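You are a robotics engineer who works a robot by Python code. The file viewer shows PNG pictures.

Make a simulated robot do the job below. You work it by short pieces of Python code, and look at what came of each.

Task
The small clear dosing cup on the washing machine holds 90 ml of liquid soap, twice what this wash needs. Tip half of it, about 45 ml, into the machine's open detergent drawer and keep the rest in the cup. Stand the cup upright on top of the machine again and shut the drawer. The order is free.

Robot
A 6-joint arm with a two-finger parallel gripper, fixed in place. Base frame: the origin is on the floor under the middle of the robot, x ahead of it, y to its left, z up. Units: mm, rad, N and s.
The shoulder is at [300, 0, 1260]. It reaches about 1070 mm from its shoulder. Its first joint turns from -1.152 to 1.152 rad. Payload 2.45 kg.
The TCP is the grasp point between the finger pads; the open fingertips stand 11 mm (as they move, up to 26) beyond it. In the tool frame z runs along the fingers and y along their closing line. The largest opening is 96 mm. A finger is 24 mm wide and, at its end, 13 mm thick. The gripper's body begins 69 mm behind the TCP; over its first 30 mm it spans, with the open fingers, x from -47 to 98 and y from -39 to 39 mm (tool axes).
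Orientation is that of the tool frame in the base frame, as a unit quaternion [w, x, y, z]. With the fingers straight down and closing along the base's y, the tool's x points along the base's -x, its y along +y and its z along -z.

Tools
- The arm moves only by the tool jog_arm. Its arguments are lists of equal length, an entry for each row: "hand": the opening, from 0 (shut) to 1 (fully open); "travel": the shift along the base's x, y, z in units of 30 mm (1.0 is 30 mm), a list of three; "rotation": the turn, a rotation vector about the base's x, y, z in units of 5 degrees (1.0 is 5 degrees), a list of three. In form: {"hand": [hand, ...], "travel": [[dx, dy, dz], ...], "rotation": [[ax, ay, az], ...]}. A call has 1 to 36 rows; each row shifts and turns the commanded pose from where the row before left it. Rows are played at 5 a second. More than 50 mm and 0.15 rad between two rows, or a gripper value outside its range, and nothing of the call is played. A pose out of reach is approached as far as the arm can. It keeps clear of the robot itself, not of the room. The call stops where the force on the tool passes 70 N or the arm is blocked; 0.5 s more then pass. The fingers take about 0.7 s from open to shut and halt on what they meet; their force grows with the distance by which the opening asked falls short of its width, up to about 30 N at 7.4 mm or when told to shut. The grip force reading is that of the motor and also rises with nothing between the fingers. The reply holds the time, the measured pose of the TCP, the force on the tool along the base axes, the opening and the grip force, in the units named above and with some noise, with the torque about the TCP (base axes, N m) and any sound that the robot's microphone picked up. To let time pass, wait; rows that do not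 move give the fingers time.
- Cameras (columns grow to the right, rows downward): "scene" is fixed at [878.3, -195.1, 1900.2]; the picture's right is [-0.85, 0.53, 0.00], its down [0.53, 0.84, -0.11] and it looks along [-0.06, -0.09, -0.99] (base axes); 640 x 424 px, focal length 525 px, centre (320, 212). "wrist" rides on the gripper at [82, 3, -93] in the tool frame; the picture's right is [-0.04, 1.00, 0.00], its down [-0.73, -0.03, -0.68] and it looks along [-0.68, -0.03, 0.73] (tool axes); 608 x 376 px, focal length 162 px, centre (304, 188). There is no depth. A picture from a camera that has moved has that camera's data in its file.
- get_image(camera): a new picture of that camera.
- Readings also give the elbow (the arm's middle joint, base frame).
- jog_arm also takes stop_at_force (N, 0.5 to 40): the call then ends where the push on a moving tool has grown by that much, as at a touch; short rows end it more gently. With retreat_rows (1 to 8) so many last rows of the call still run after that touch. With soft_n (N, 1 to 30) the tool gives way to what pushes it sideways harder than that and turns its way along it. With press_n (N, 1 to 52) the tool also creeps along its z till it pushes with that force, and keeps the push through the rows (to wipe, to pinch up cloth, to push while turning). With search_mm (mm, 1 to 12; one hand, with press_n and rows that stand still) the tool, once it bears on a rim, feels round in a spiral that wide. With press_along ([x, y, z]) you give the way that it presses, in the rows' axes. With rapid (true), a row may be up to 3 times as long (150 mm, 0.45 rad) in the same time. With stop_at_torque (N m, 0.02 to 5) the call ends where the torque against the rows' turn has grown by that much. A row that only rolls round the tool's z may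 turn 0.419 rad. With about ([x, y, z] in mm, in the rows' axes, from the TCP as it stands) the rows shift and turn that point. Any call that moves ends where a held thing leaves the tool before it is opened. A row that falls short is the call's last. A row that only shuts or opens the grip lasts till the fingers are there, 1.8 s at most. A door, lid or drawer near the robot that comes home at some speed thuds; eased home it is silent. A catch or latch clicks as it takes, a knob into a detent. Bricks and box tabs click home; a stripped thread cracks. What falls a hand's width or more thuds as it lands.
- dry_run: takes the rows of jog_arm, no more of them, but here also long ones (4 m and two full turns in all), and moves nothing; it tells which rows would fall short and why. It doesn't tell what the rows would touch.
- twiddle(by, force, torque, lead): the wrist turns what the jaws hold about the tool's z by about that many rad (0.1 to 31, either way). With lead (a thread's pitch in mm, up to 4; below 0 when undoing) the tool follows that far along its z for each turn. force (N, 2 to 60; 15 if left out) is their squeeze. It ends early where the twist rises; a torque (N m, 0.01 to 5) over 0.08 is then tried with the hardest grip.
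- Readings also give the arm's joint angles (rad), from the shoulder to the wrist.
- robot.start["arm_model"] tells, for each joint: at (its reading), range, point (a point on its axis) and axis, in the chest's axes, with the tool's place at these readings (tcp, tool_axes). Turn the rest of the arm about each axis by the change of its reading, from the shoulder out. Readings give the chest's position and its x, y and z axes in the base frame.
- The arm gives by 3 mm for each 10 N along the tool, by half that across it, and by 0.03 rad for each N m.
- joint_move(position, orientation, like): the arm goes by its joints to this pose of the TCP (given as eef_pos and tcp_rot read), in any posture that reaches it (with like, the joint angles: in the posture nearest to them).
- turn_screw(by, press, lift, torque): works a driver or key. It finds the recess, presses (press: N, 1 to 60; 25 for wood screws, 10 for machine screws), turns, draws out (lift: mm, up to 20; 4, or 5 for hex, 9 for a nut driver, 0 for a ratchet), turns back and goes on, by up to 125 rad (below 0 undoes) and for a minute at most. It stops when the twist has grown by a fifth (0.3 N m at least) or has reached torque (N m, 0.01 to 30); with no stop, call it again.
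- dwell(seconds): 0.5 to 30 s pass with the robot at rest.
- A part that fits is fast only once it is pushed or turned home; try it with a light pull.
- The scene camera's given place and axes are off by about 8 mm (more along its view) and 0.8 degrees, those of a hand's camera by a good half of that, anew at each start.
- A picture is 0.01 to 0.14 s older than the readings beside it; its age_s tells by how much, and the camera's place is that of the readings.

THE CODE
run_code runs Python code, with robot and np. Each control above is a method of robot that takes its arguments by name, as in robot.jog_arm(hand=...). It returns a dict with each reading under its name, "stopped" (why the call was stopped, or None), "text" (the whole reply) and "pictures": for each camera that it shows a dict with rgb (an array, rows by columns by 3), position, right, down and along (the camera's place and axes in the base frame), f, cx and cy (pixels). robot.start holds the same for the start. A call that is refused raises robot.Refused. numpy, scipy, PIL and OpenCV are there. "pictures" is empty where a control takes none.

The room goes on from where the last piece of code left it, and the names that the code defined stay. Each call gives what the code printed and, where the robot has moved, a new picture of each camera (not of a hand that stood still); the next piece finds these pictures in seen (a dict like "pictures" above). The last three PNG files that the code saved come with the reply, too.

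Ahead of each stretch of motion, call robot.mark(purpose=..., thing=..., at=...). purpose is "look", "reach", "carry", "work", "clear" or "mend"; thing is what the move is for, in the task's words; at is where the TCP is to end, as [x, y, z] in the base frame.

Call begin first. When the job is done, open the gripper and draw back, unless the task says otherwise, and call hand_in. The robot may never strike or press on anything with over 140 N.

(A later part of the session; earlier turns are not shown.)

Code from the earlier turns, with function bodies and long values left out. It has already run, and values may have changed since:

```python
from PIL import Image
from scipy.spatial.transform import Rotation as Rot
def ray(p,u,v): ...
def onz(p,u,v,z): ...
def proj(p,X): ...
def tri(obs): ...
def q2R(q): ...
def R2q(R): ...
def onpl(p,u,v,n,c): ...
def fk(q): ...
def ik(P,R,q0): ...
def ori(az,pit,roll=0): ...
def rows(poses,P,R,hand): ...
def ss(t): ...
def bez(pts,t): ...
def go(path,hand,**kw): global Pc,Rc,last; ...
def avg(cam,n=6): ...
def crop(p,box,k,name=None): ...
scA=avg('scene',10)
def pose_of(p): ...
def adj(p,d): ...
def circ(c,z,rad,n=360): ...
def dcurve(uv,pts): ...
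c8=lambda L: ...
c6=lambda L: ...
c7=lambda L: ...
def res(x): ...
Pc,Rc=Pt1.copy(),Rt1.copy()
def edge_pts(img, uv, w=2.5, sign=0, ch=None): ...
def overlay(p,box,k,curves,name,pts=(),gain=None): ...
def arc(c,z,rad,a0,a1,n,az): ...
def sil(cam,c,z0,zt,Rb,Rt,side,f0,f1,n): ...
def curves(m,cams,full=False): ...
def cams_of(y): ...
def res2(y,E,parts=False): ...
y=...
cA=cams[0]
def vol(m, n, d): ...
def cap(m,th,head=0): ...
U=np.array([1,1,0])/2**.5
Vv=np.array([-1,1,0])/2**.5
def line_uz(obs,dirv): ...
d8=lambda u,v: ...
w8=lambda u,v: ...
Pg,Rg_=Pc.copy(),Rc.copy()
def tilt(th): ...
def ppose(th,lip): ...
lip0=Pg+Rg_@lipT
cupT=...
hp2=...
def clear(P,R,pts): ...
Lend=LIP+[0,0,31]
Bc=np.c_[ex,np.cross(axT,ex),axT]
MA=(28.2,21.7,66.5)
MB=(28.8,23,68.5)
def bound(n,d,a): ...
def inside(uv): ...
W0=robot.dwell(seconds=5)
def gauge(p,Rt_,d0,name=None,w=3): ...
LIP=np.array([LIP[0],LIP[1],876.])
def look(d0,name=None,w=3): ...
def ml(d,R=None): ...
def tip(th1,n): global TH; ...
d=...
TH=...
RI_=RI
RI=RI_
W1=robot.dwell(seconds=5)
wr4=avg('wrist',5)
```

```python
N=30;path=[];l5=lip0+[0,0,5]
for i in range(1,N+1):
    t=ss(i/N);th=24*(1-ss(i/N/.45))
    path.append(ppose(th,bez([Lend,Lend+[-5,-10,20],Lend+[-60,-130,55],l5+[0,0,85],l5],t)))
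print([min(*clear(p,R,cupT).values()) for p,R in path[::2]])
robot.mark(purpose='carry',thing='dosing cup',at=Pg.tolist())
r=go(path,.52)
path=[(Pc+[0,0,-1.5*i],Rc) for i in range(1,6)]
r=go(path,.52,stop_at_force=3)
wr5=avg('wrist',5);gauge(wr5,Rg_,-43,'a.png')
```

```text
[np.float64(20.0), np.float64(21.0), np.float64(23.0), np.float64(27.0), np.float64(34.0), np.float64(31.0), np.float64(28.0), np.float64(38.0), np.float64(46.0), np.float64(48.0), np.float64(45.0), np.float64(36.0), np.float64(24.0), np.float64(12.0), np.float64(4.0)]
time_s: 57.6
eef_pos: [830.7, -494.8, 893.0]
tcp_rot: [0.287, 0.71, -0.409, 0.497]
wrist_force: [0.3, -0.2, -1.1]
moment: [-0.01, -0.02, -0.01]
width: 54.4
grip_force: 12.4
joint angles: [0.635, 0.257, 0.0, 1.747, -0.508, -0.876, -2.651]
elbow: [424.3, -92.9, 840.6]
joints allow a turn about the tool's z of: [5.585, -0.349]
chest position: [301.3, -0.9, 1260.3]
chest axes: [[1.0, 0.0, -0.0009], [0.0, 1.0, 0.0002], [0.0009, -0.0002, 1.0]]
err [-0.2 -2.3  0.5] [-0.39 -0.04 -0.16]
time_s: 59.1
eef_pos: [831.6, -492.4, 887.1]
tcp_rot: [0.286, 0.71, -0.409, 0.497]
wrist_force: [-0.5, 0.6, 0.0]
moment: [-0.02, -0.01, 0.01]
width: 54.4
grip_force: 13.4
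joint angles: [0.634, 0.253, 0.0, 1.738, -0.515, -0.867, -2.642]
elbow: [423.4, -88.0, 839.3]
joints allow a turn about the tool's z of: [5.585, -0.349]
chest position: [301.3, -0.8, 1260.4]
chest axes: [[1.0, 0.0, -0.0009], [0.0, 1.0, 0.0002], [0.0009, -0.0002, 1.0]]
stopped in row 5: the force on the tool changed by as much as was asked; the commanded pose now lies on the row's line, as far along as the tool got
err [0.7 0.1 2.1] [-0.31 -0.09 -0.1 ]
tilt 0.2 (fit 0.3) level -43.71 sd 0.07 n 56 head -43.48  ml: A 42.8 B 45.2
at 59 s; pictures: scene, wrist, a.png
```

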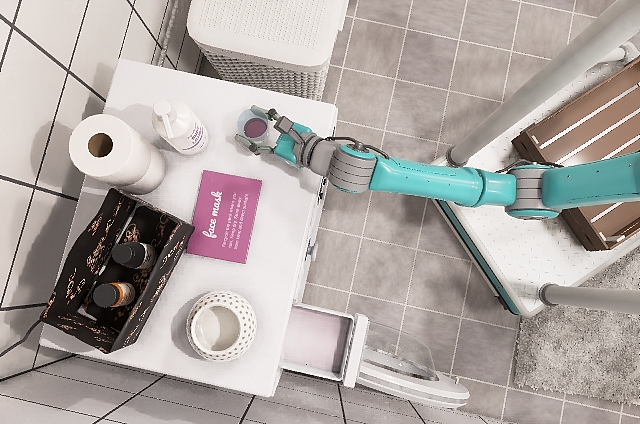

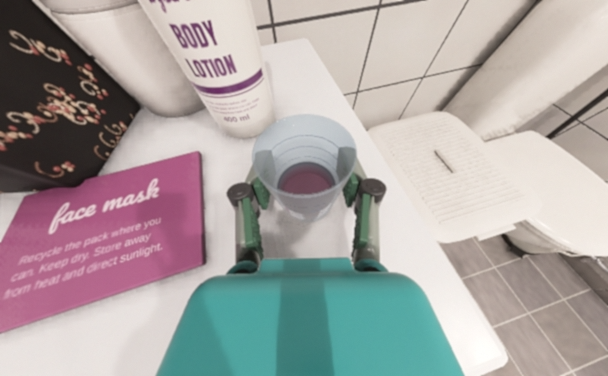

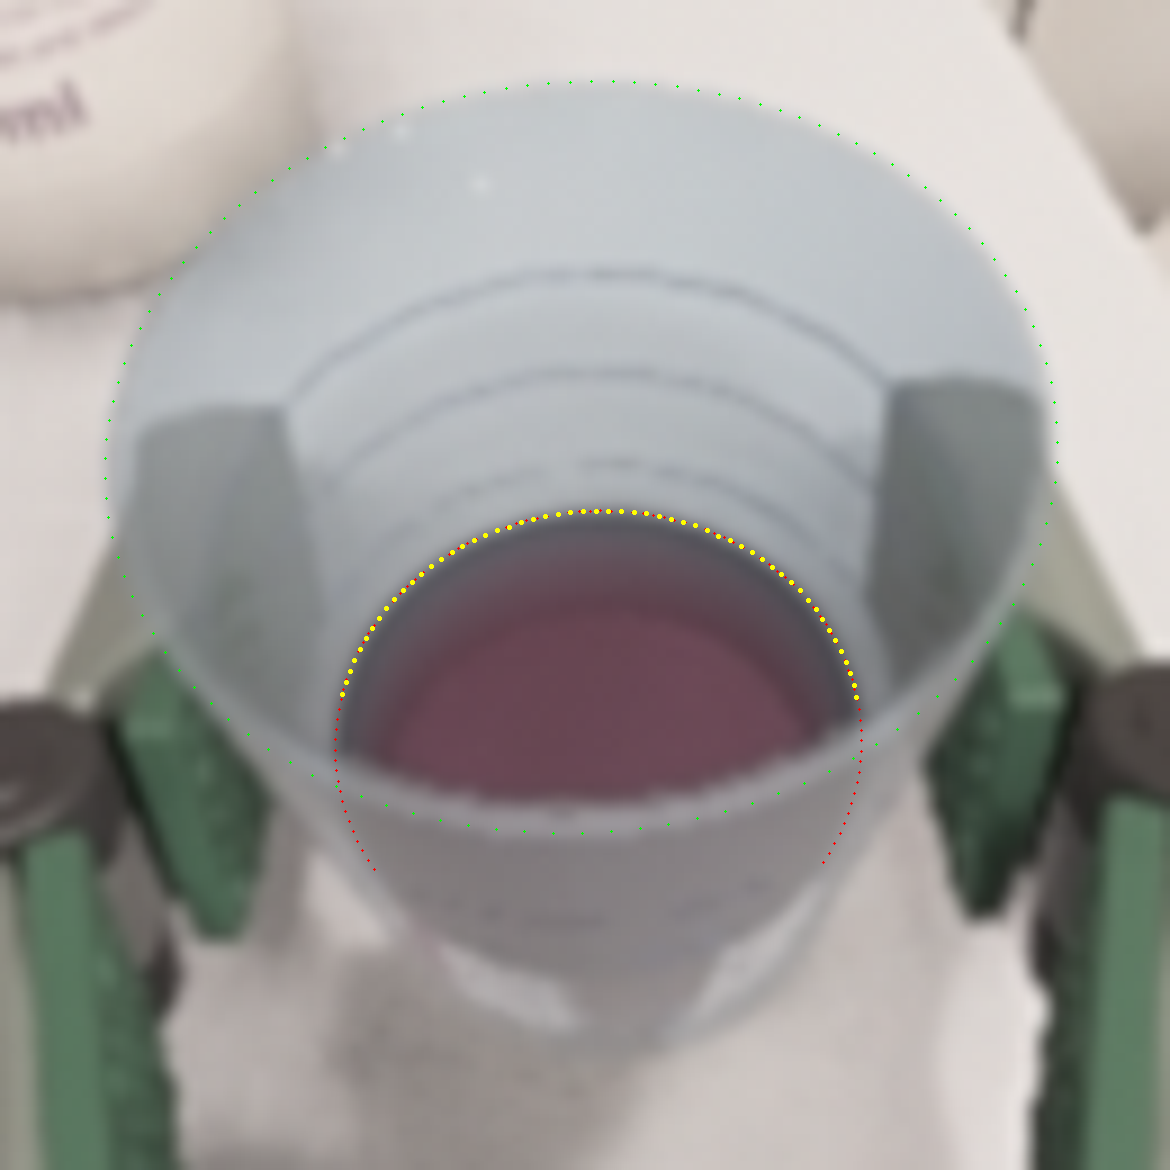

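```python
for uv in((710,480),(840,420)):
    X=onpl(cA,*w8(*uv),U,555);print('panel bottom',round(X@Vv),round(X[2]))
for uv in((600,470),(840,410)):
    X=onpl(cA,*w8(*uv),U,670);print('door top',round(X@Vv),round(X[2]))
Pc=np.array([Pc[0],Pc[1],886.8])
def uvz(u,v,z): return u*U+v*Vv+np.array([0,0,z])
PP=uvz(627,-588,785);RP=ori(-45,30)
back=Pc-Rc[:,2]*120
from scipy.spatial.transform import Slerp
sl=Slerp([0,1],Rot.from_matrix([Rc,RP]))
N=30;path=[(Pc.copy(),Rc.copy())];hand=[.85]
for i in range(1,N+1):
    t=ss(i/N)
    path.append((bez([Pc,back,uvz(230,-690,950),uvz(520,-560,900),uvz(620,-545,790),PP],t),sl(ss((t-.15)/.85)).as_matrix()));hand.append(.85*(1-ss((i-12)/10)))
hp3=np.r_[hp2,[[x_,y_,z] for x_ in(-12,12) for y_ in(-54,-41,0,41,54) for z in(-20,0,18)],[[x_,0,27] for x_ in(-12,12)]]
q=np.array(r['joint angles'])
for (p,R),h in list(zip(path,hand))[::2]:
    q=ik(p,R,q);loc=R.T@(np.r_[y[:2],890]-p)
    print(p.round(),q,round(h,2),*clear(p,R,hp3).values(),'cup in tool',loc.round(),fk(q)[2][3].round())
print(robot.dry_run(**rows(path+[(uvz(627,-760,785),RP)],Pc,Rc,hand+[0]))['text'])
```

```text
panel bottom -659 752
panel bottom -638 750
door top -621 689
door top -584 696
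[ 831. -492.  887.] [ 0.63  0.26  0.    1.74 -0.51 -0.87 -2.65] 0.85 14.0 240.0 242.0 526.0 cup in tool [4. 0. 1.] [422. -90. 839.]
[ 827. -486.  889.] [ 0.63  0.24  0.    1.76 -0.51 -0.89 -2.65] 0.85 16.0 239.0 242.0 525.0 cup in tool [4. 0. 8.] [418. -86. 837.]
[ 816. -469.  896.] [ 0.61  0.21  0.    1.83 -0.51 -0.92 -2.66] 0.85 23.0 237.0 244.0 521.0 cup in tool [ 4. -1. 30.] [407. -76. 832.]
[ 797. -442.  906.] [ 0.59  0.15  0.    1.93 -0.52 -0.97 -2.66] 0.85 33.0 235.0 246.0 515.0 cup in tool [ 7. -4. 64.] [389. -60. 826.]
[ 774. -405.  915.] [ 0.55  0.08  0.    2.05 -0.55 -1.03 -2.65] 0.85 44.0 229.0 238.0 505.0 cup in tool [ 14.  -5. 108.] [364. -39. 819.]
[ 753. -355.  920.] [ 0.47 -0.01  0.    2.16 -0.59 -1.09 -2.62] 0.85 49.0 214.0 229.0 486.0 cup in tool [ 29.   4. 160.] [333. -17. 814.]
[ 740. -291.  918.] [ 0.34 -0.09  0.    2.26 -0.67 -1.16 -2.55] 0.85 55.0 192.0 212.0 454.0 cup in tool [ 56.  31. 216.] [300.   0. 812.]
[ 740. -217.  908.] [ 0.15 -0.15  0.    2.3  -0.79 -1.26 -2.44] 0.76 89.0 146.0 198.0 407.0 cup in tool [ 94.  81. 265.] [275.   4. 813.]
[ 752. -141.  888.] [-0.06 -0.15  0.    2.26 -0.89 -1.36 -2.32] 0.55 125.0 84.0 201.0 351.0 cup in tool [139. 149. 300.] [271.  -1. 813.]
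[773. -72. 863.] [-0.23 -0.12  0.    2.18 -0.95 -1.43 -2.22] 0.3 154.0 28.0 219.0 294.0 cup in tool [185. 224. 314.] [288.  -2. 812.]
[798. -19. 837.] [-0.33 -0.06  0.    2.06 -0.96 -1.46 -2.14] 0.09 175.0 28.0 239.0 242.0 cup in tool [223. 291. 309.] [312.   5. 812.]
[820.  14. 813.] [-0.38 -0.01  0.    1.96 -0.96 -1.45 -2.09] 0.0 182.0 32.0 246.0 203.0 cup in tool [249. 341. 293.] [331.  13. 814.]
[838.  28. 797.] [-0.39  0.02  0.    1.89 -0.95 -1.43 -2.06] 0.0 180.0 30.0 244.0 181.0 cup in tool [263. 370. 275.] [345.  19. 815.]
[850.  31. 789.] [-0.38  0.04  0.    1.85 -0.94 -1.4  -2.05] 0.0 174.0 24.0 238.0 171.0 cup in tool [267. 383. 261.] [353.  22. 816.]
[857.  29. 785.] [-0.37  0.05  0.    1.83 -0.94 -1.39 -2.05] 0.0 167.0 17.0 231.0 168.0 cup in tool [267. 388. 253.] [358.  23. 817.]
[859.  28. 785.] [-0.37  0.05  0.    1.82 -0.94 -1.38 -2.05] 0.0 165.0 15.0 229.0 167.0 cup in tool [266. 388. 250.] [359.  23. 817.]
every row is in reach
at 59 s; pictures: scene, wrist
```

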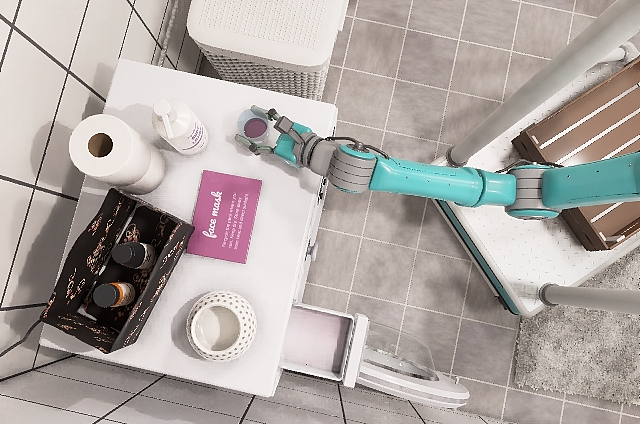

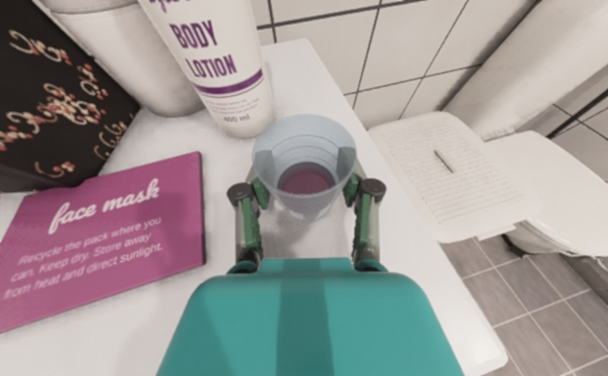

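```python
robot.mark(purpose='clear',thing='dosing cup',at=Pc.tolist())
r=go(path[:1],hand[:1])
if r['width']>70:
    robot.mark(purpose='reach',thing='detergent drawer',at=PP.tolist())
    r=go(path[1:],hand[1:])
    wr6=avg('wrist',4);sc6=avg('scene',4)
    crop(wr6,(154,20,454,280),5,'a.png');crop(sc6,(230,250,430,420),6,'b.png')
    print(np.array(r['eef_pos'])@U,np.array(r['eef_pos'])@Vv)
```

```text
time_s: 59.8
eef_pos: [831.0, -494.1, 888.1]
tcp_rot: [0.286, 0.71, -0.409, 0.496]
wrist_force: [0.4, 0.7, 0.2]
mean force: [0.17, 0.13, 0.09]
moment: [-0.01, 0.01, -0.01]
width: 81.1
grip_force: 0.1
joint angles: [0.635, 0.255, 0.0, 1.737, -0.513, -0.867, -2.644]
elbow: [422.0, -89.8, 839.0]
joints allow a turn about the tool's z of: [5.585, -0.349]
chest position: [301.3, -0.8, 1260.4]
chest axes: [[1.0, 0.0, -0.0009], [0.0, 1.0, 0.0002], [0.0009, -0.0002, 1.0]]
err [ 0.1 -1.6  1.3] [-0.26 -0.   -0.13]
time_s: 66.3
eef_pos: [858.8, 25.5, 785.6]
tcp_rot: [0.195, 0.798, -0.331, 0.464]
wrist_force: [0.8, 0.4, -0.6]
moment: [-0.01, 0.01, 0.02]
width: 0.0
grip_force: 23.9
joint angles: [-0.367, 0.051, 0.0, 1.82, -0.946, -1.382, -2.047]
elbow: [361.1, 23.9, 819.4]
joints allow a turn about the tool's z of: [5.061, -0.873]
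chest position: [301.3, -0.4, 1260.4]
chest axes: [[1.0, 0.0, -0.0008], [0.0, 1.0, -0.0001], [0.0008, 0.0001, 1.0]]
err [-0.33 -2.08  0.6 ] [-0.48 -0.15 -0.19]
625.2945266032639 -589.23208076275
at 66 s; pictures: scene, wrist, a.png, b.png
```

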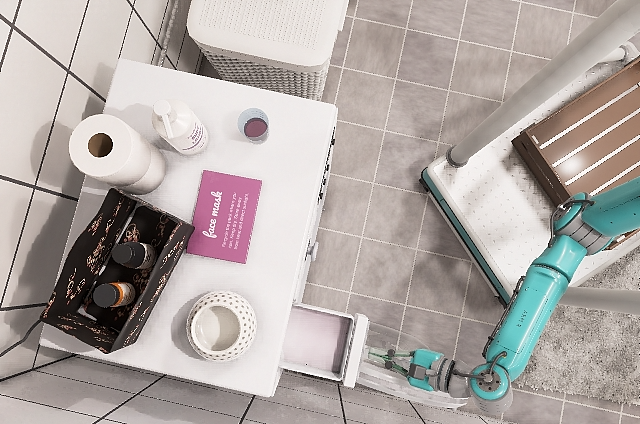

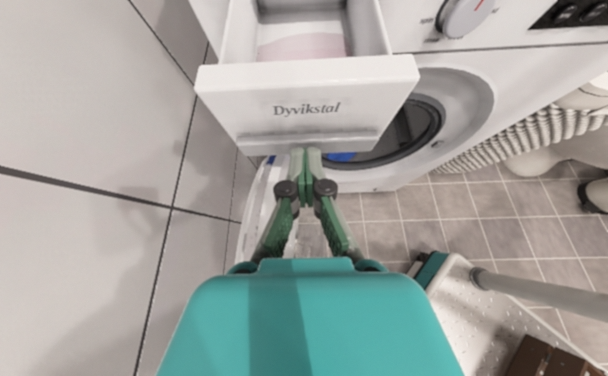

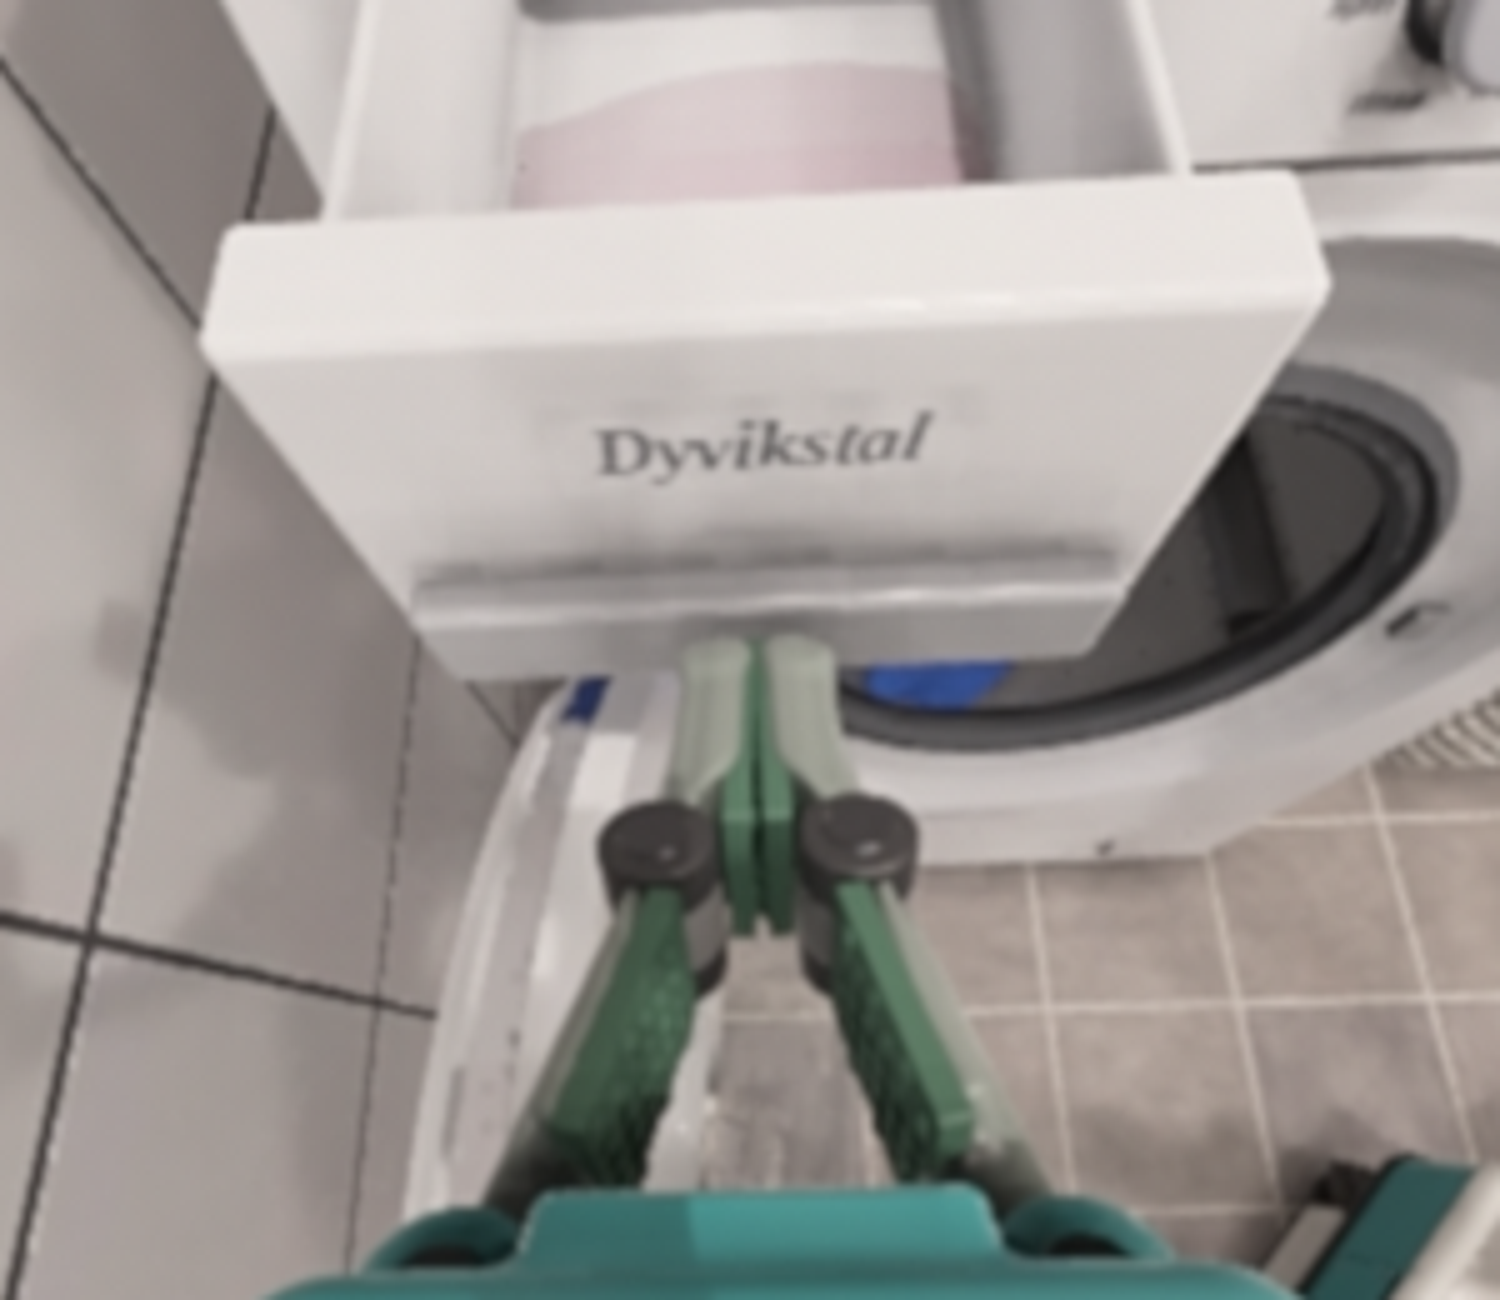

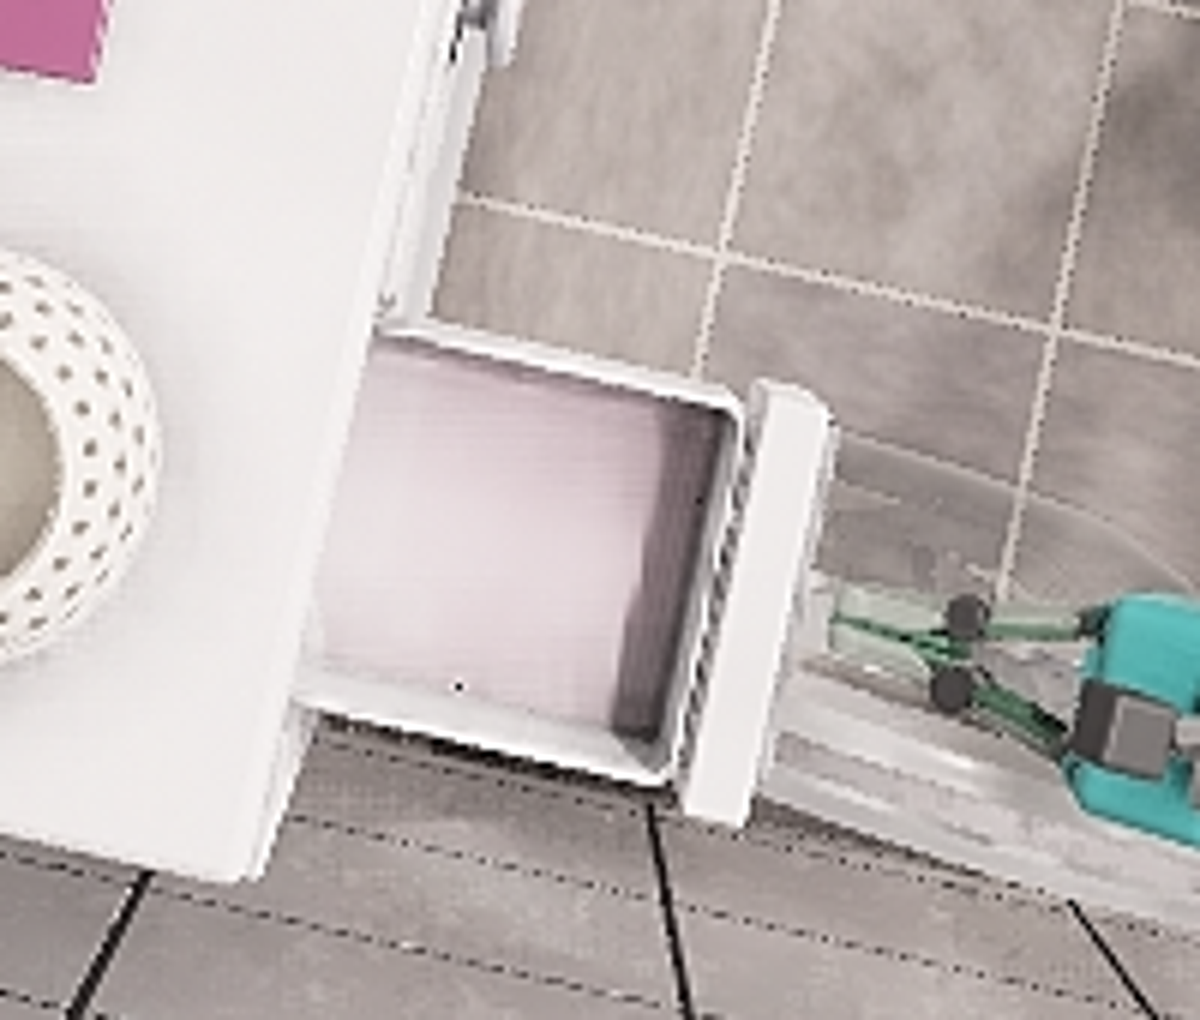

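```python
dD=np.array([np.cos(np.radians(-44.3)),np.sin(np.radians(-44.3)),0])
steps=[4,7]+[10]*13+[6,4]+[2.5]*12
path=[(Pc+dD*s_,Rc) for s_ in np.cumsum(steps)]
robot.mark(purpose='work',thing='detergent drawer',at=(Pc+dD*165).tolist())
r=go(path,0,stop_at_force=18)
Pm=np.array(r['eef_pos']);print(Pm@U,Pm@Vv)
wr7=avg('wrist',4);sc7=avg('scene',4)
crop(wr7,(154,20,454,280),5,'a.png');crop(sc7,(230,250,430,420),6,'b.png')
```

```text
time_s: 74.4
eef_pos: [973.8, -87.1, 785.8]
tcp_rot: [0.194, 0.8, -0.33, 0.463]
wrist_force: [-2.9, 2.8, 0.8]
moment: [0.0, 0.03, 0.0]
width: 0.0
grip_force: 24.0
joint angles: [-0.094, 0.246, 0.0, 1.574, -0.827, -1.148, -2.182]
elbow: [449.5, 10.4, 837.9]
joints allow a turn about the tool's z of: [5.061, -0.698]
chest position: [301.4, -0.6, 1260.4]
chest axes: [[1.0, -0.0002, -0.0009], [0.0002, 1.0, -0.0001], [0.0009, 0.0001, 1.0]]
heard: thud
stopped in row 25: the force on the tool changed by as much as was asked; the commanded pose now lies on the row's line, as far along as the tool got
err [-14.88  11.74   0.8 ] [-0.36  0.03  0.01]
626.9915828781116 -750.1695841608082
at 74 s; pictures: scene, wrist, a.png, b.png
```

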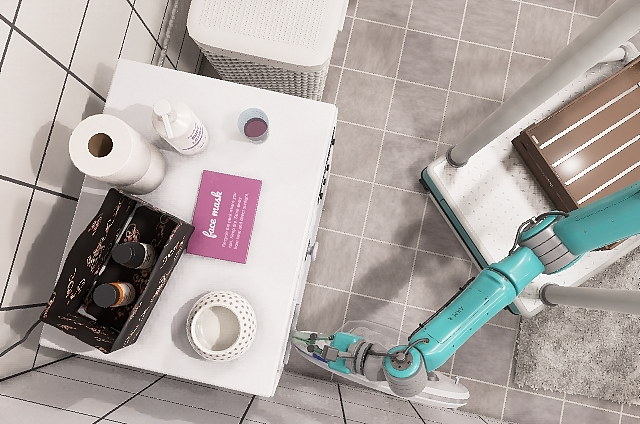

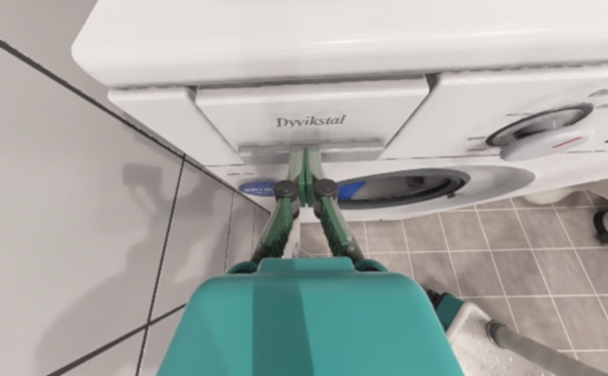

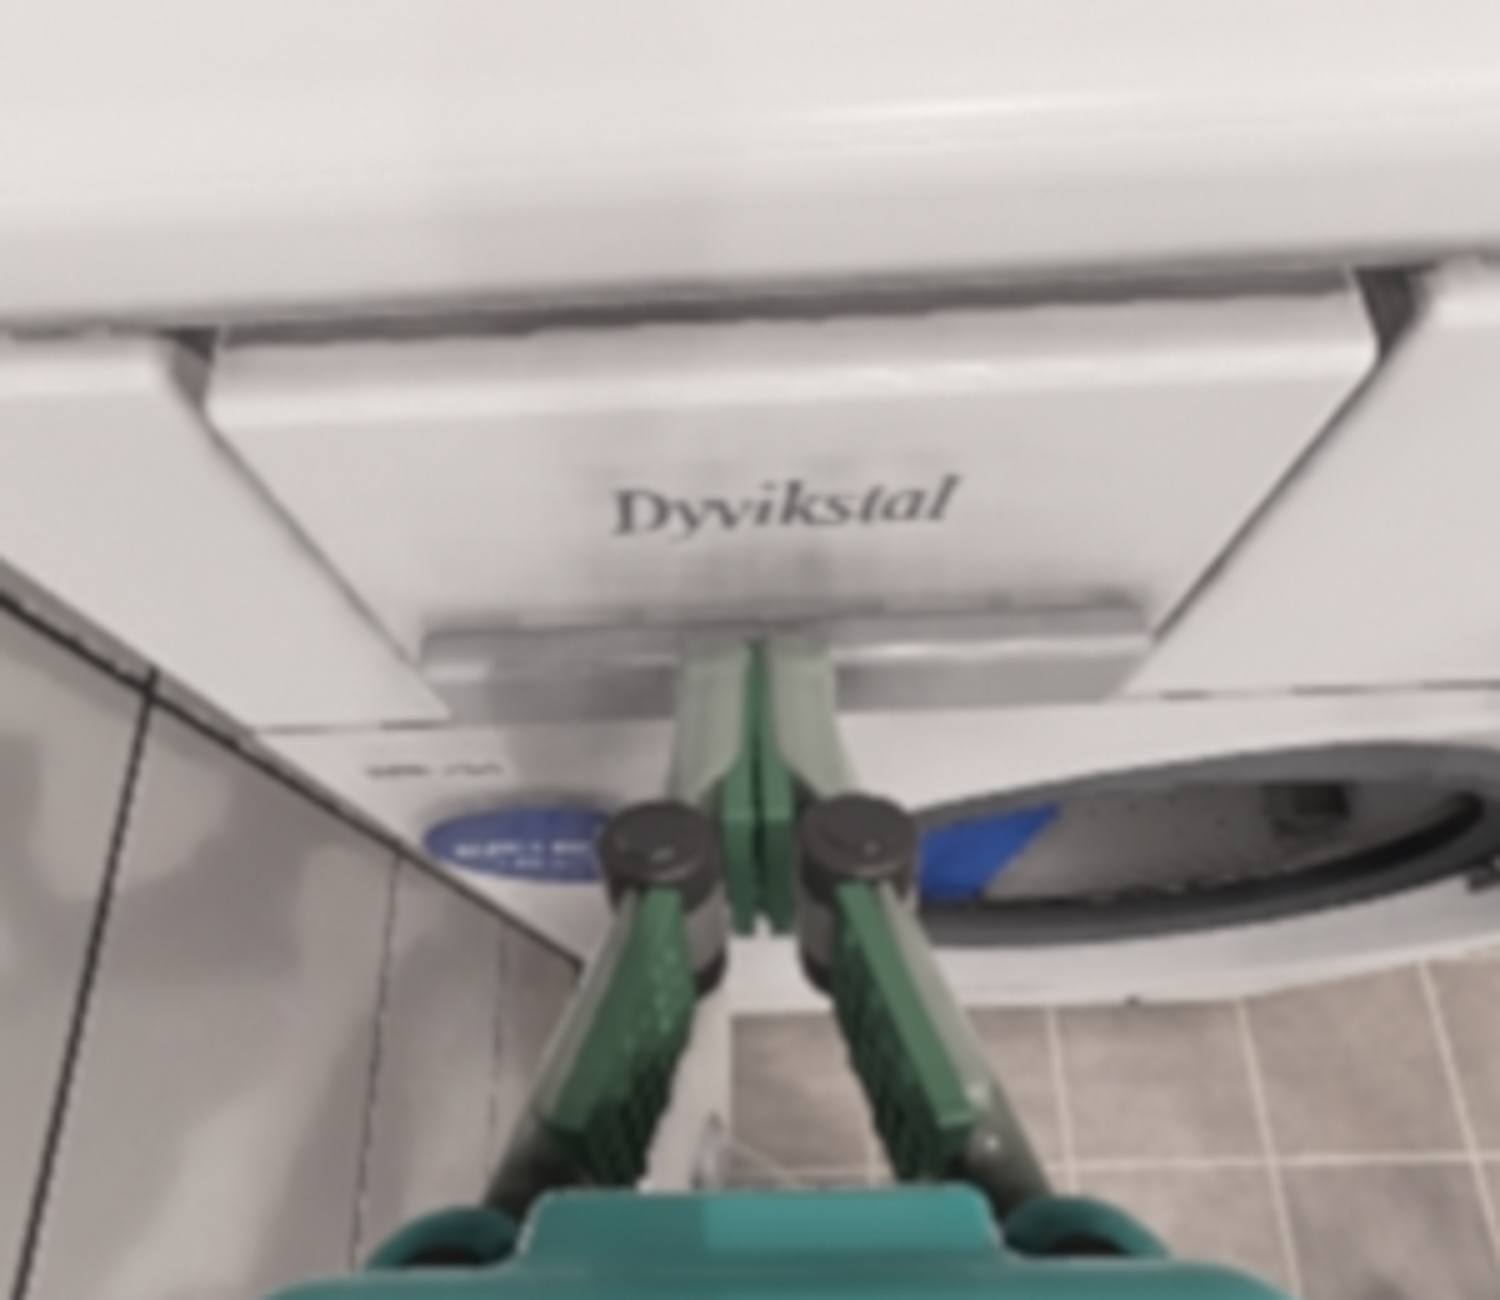

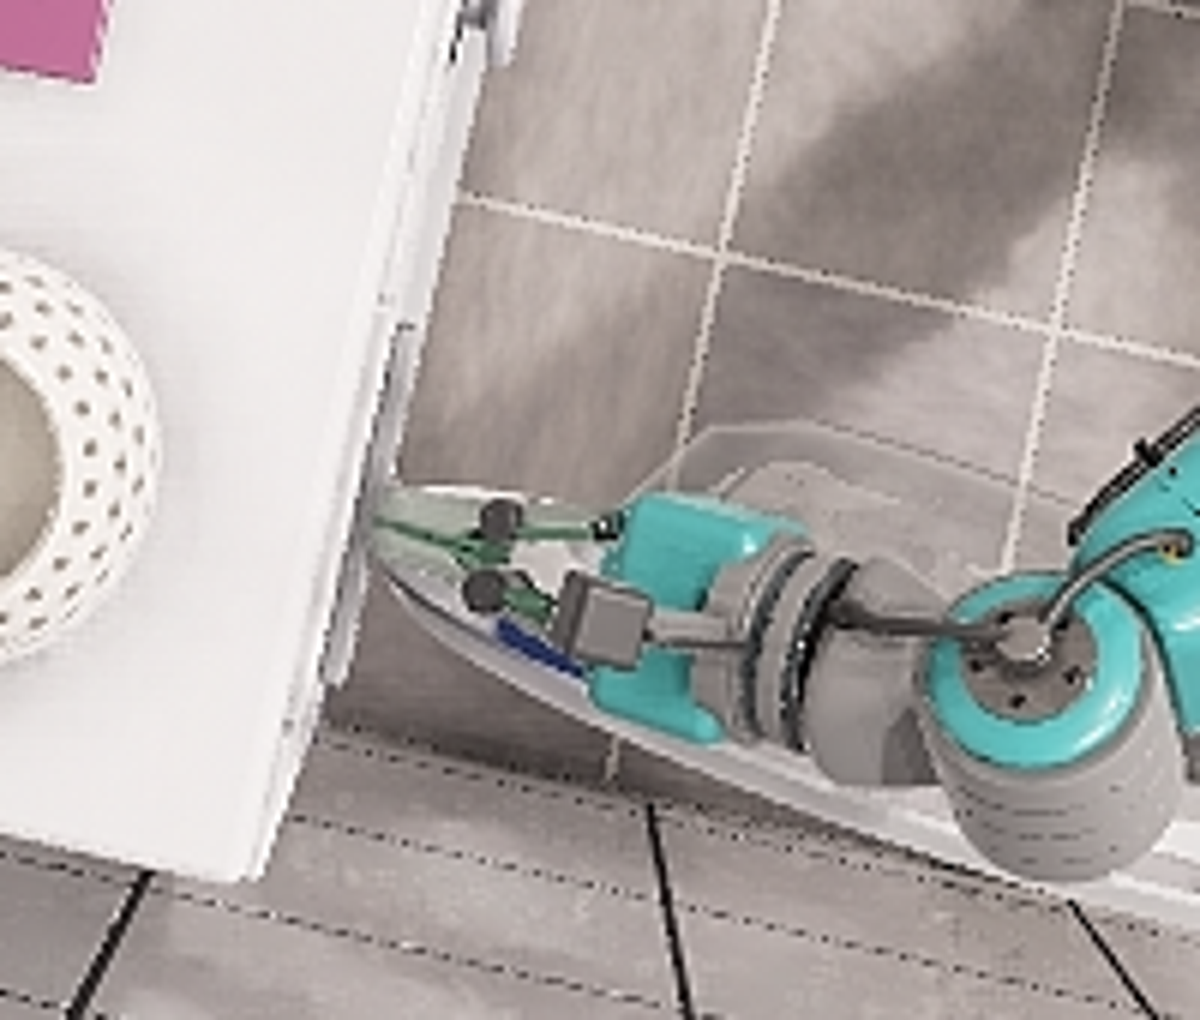

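```python
Pc=Pm.copy();E_=Pc-dD*110+[0,0,70]
path=[(bez([Pc,Pc-dD*70,E_],ss(i/10)),Rc) for i in range(1,11)]
hand=[0,0,0,.15,.35,.6,.8,1,1,1]
robot.mark(purpose='clear',thing='detergent drawer',at=E_.tolist())
r=go(path,hand)
wr8=avg('wrist',4);sc8=avg('scene',6)
crop(wr8,(0,0,608,376),3,'a.png');crop(sc8,(0,0,640,424),3,'b.png')
df=np.abs(sc8['rgb']-scA['rgb']).max(2);Image.fromarray(np.clip(df*4,0,255).astype(np.uint8)).resize((1280,848)).save('c.png')
```

```text
time_s: 76.7
eef_pos: [897.0, -10.4, 855.1]
tcp_rot: [0.192, 0.801, -0.329, 0.463]
wrist_force: [-0.3, 0.8, -0.6]
moment: [0.01, 0.04, 0.0]
width: 95.9
grip_force: 0.1
joint angles: [-0.267, 0.145, 0.0, 1.89, -0.869, -1.407, -2.239]
elbow: [405.0, 27.3, 823.4]
joints allow a turn about the tool's z of: [5.236, -0.698]
chest position: [301.3, -0.4, 1260.4]
chest axes: [[1.0, 0.0, -0.0009], [0.0, 1.0, -0.0001], [0.0009, 0.0001, 1.0]]
err [ 1.93 -0.13 -0.7 ] [-0.21  0.03  0.24]
at 77 s; pictures: scene, wrist, a.png, b.png, c.png
```

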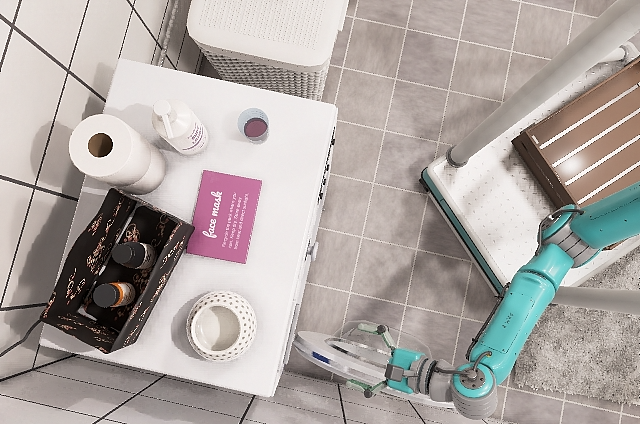

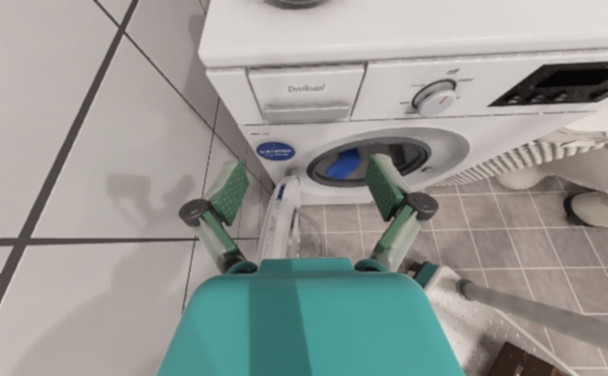

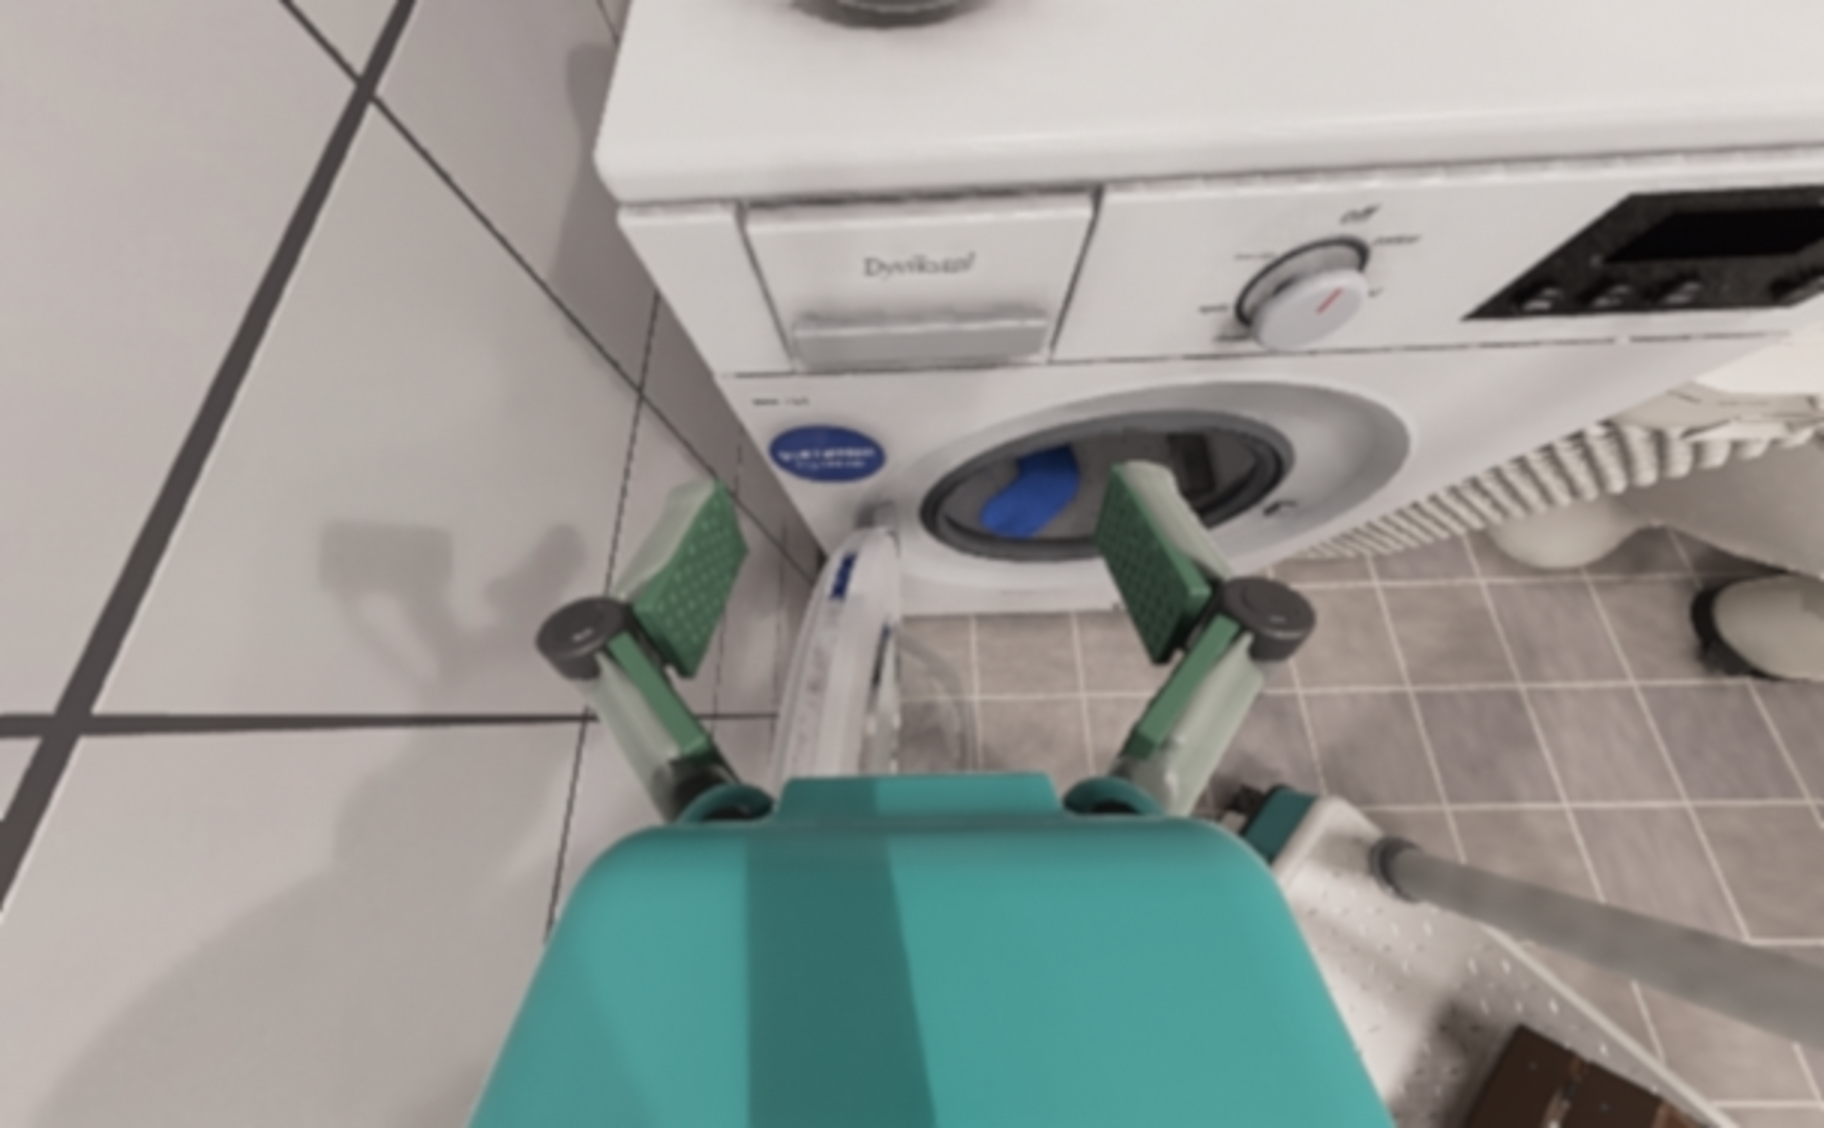

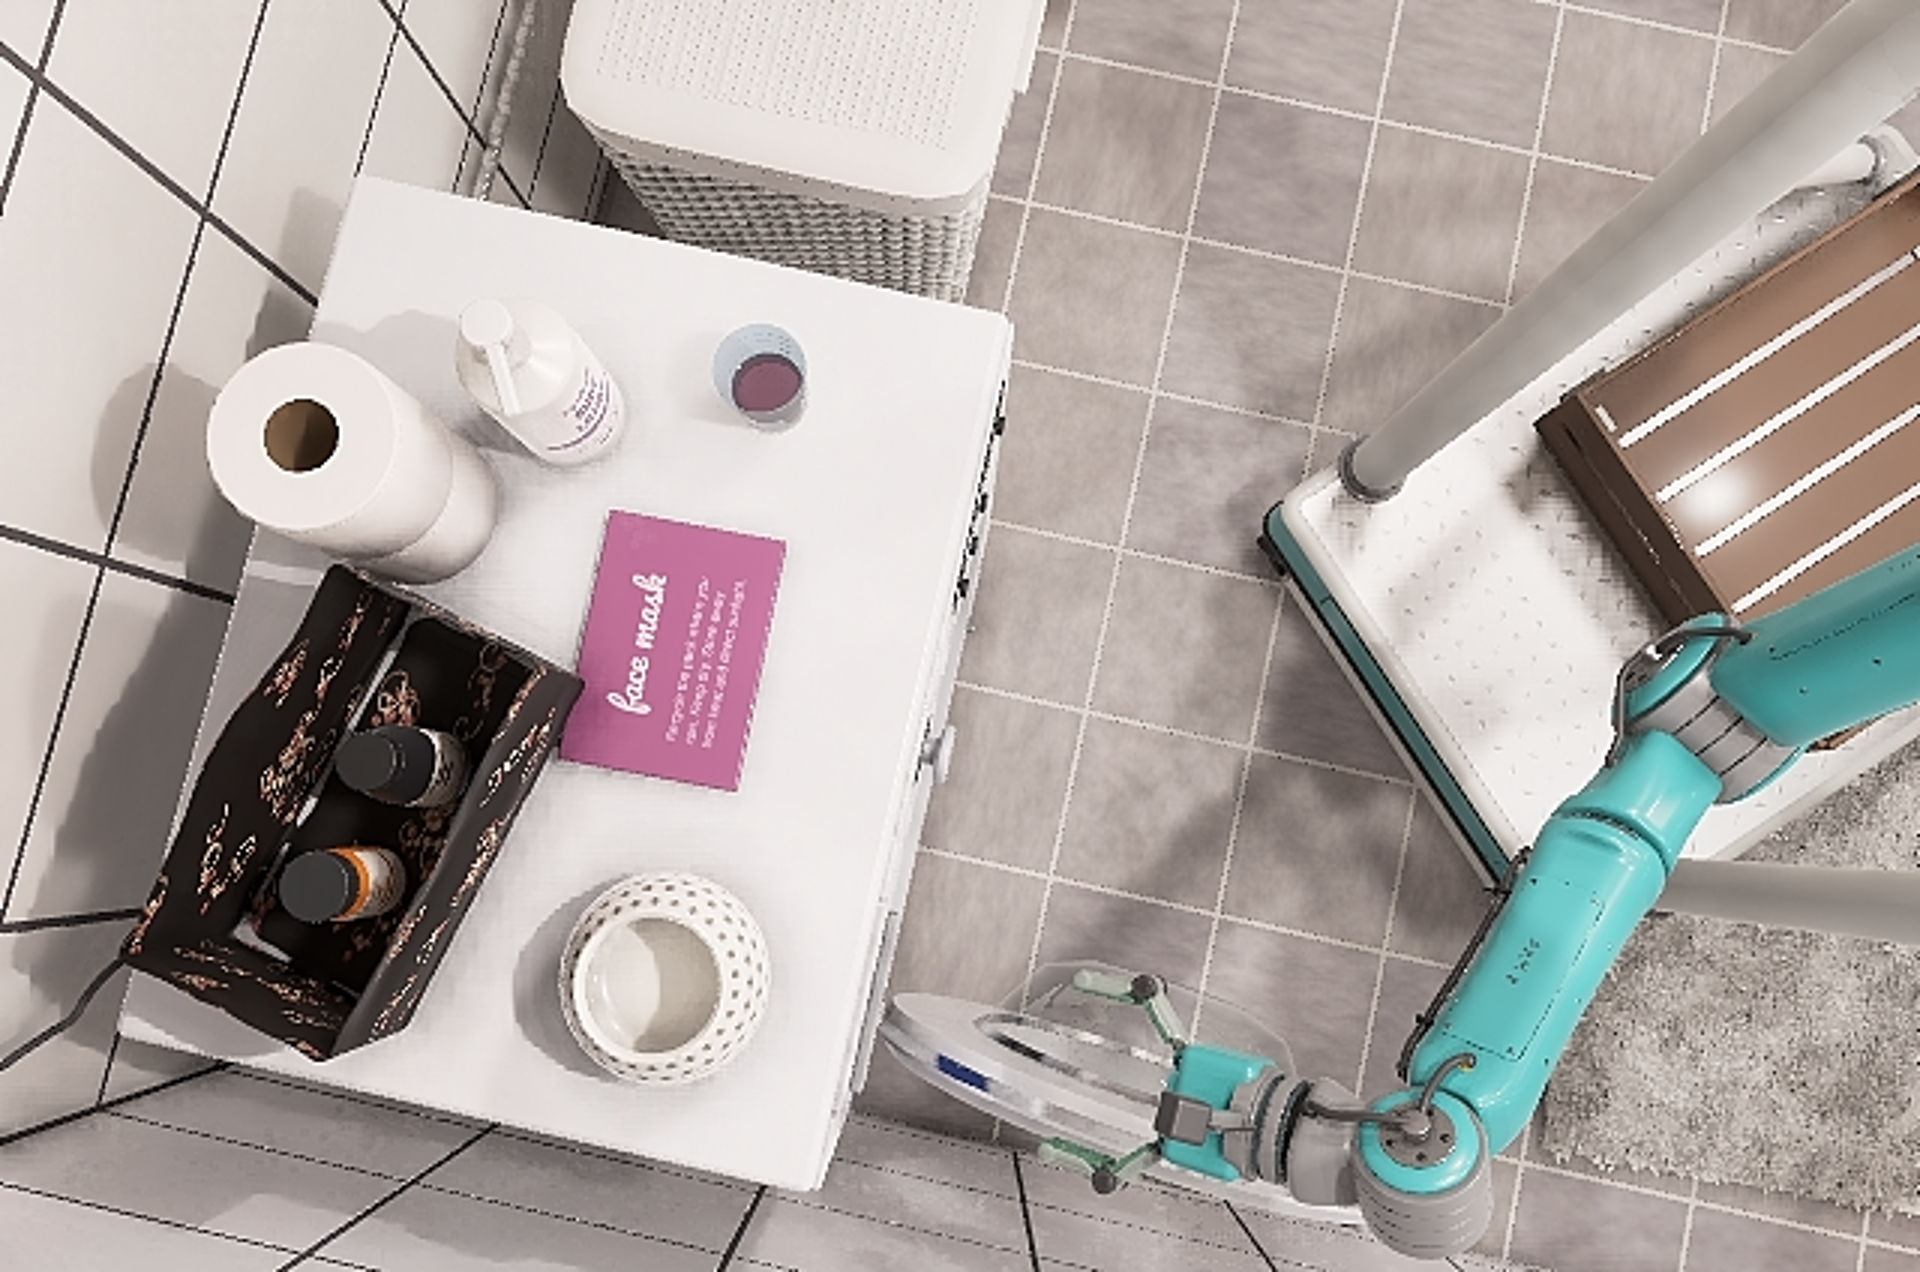

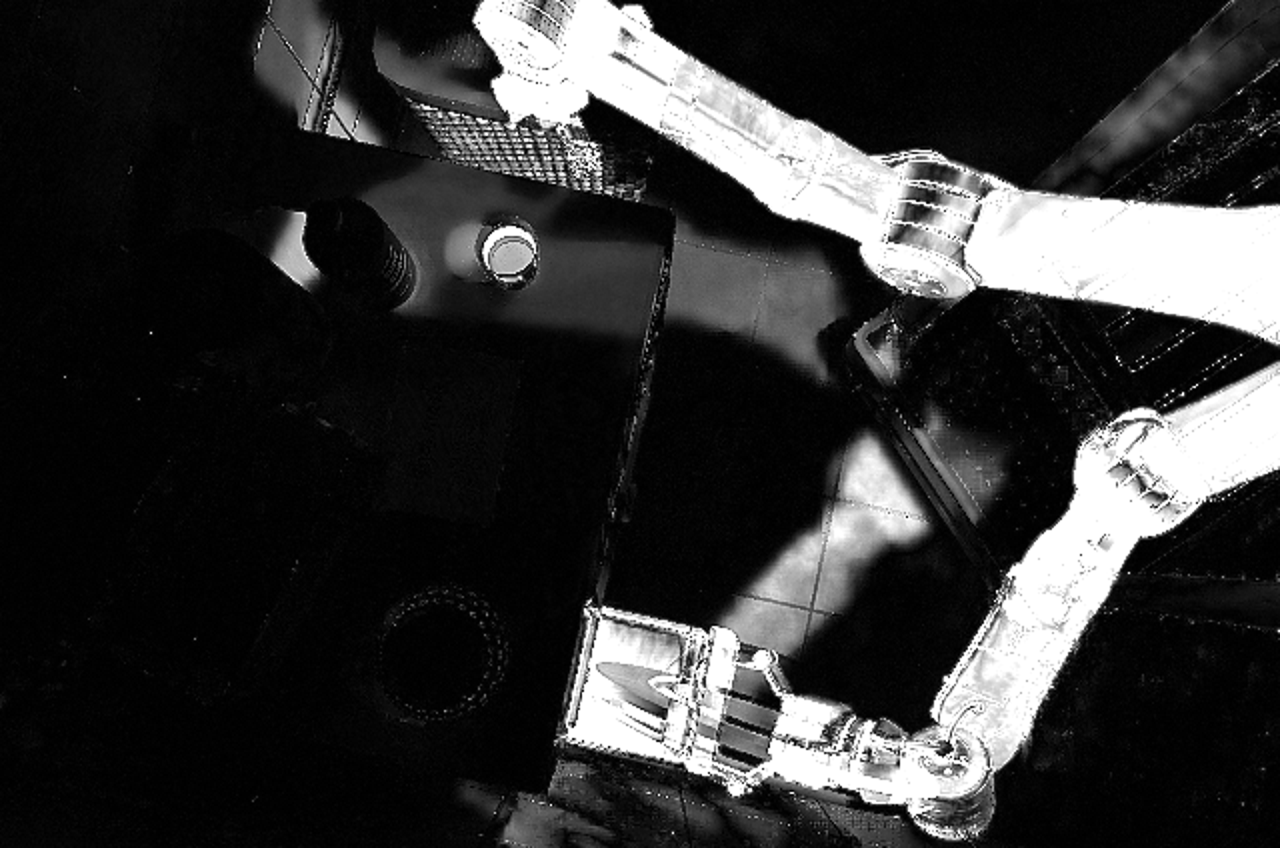

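Request:
hand_in()

```text
Handed in.
```

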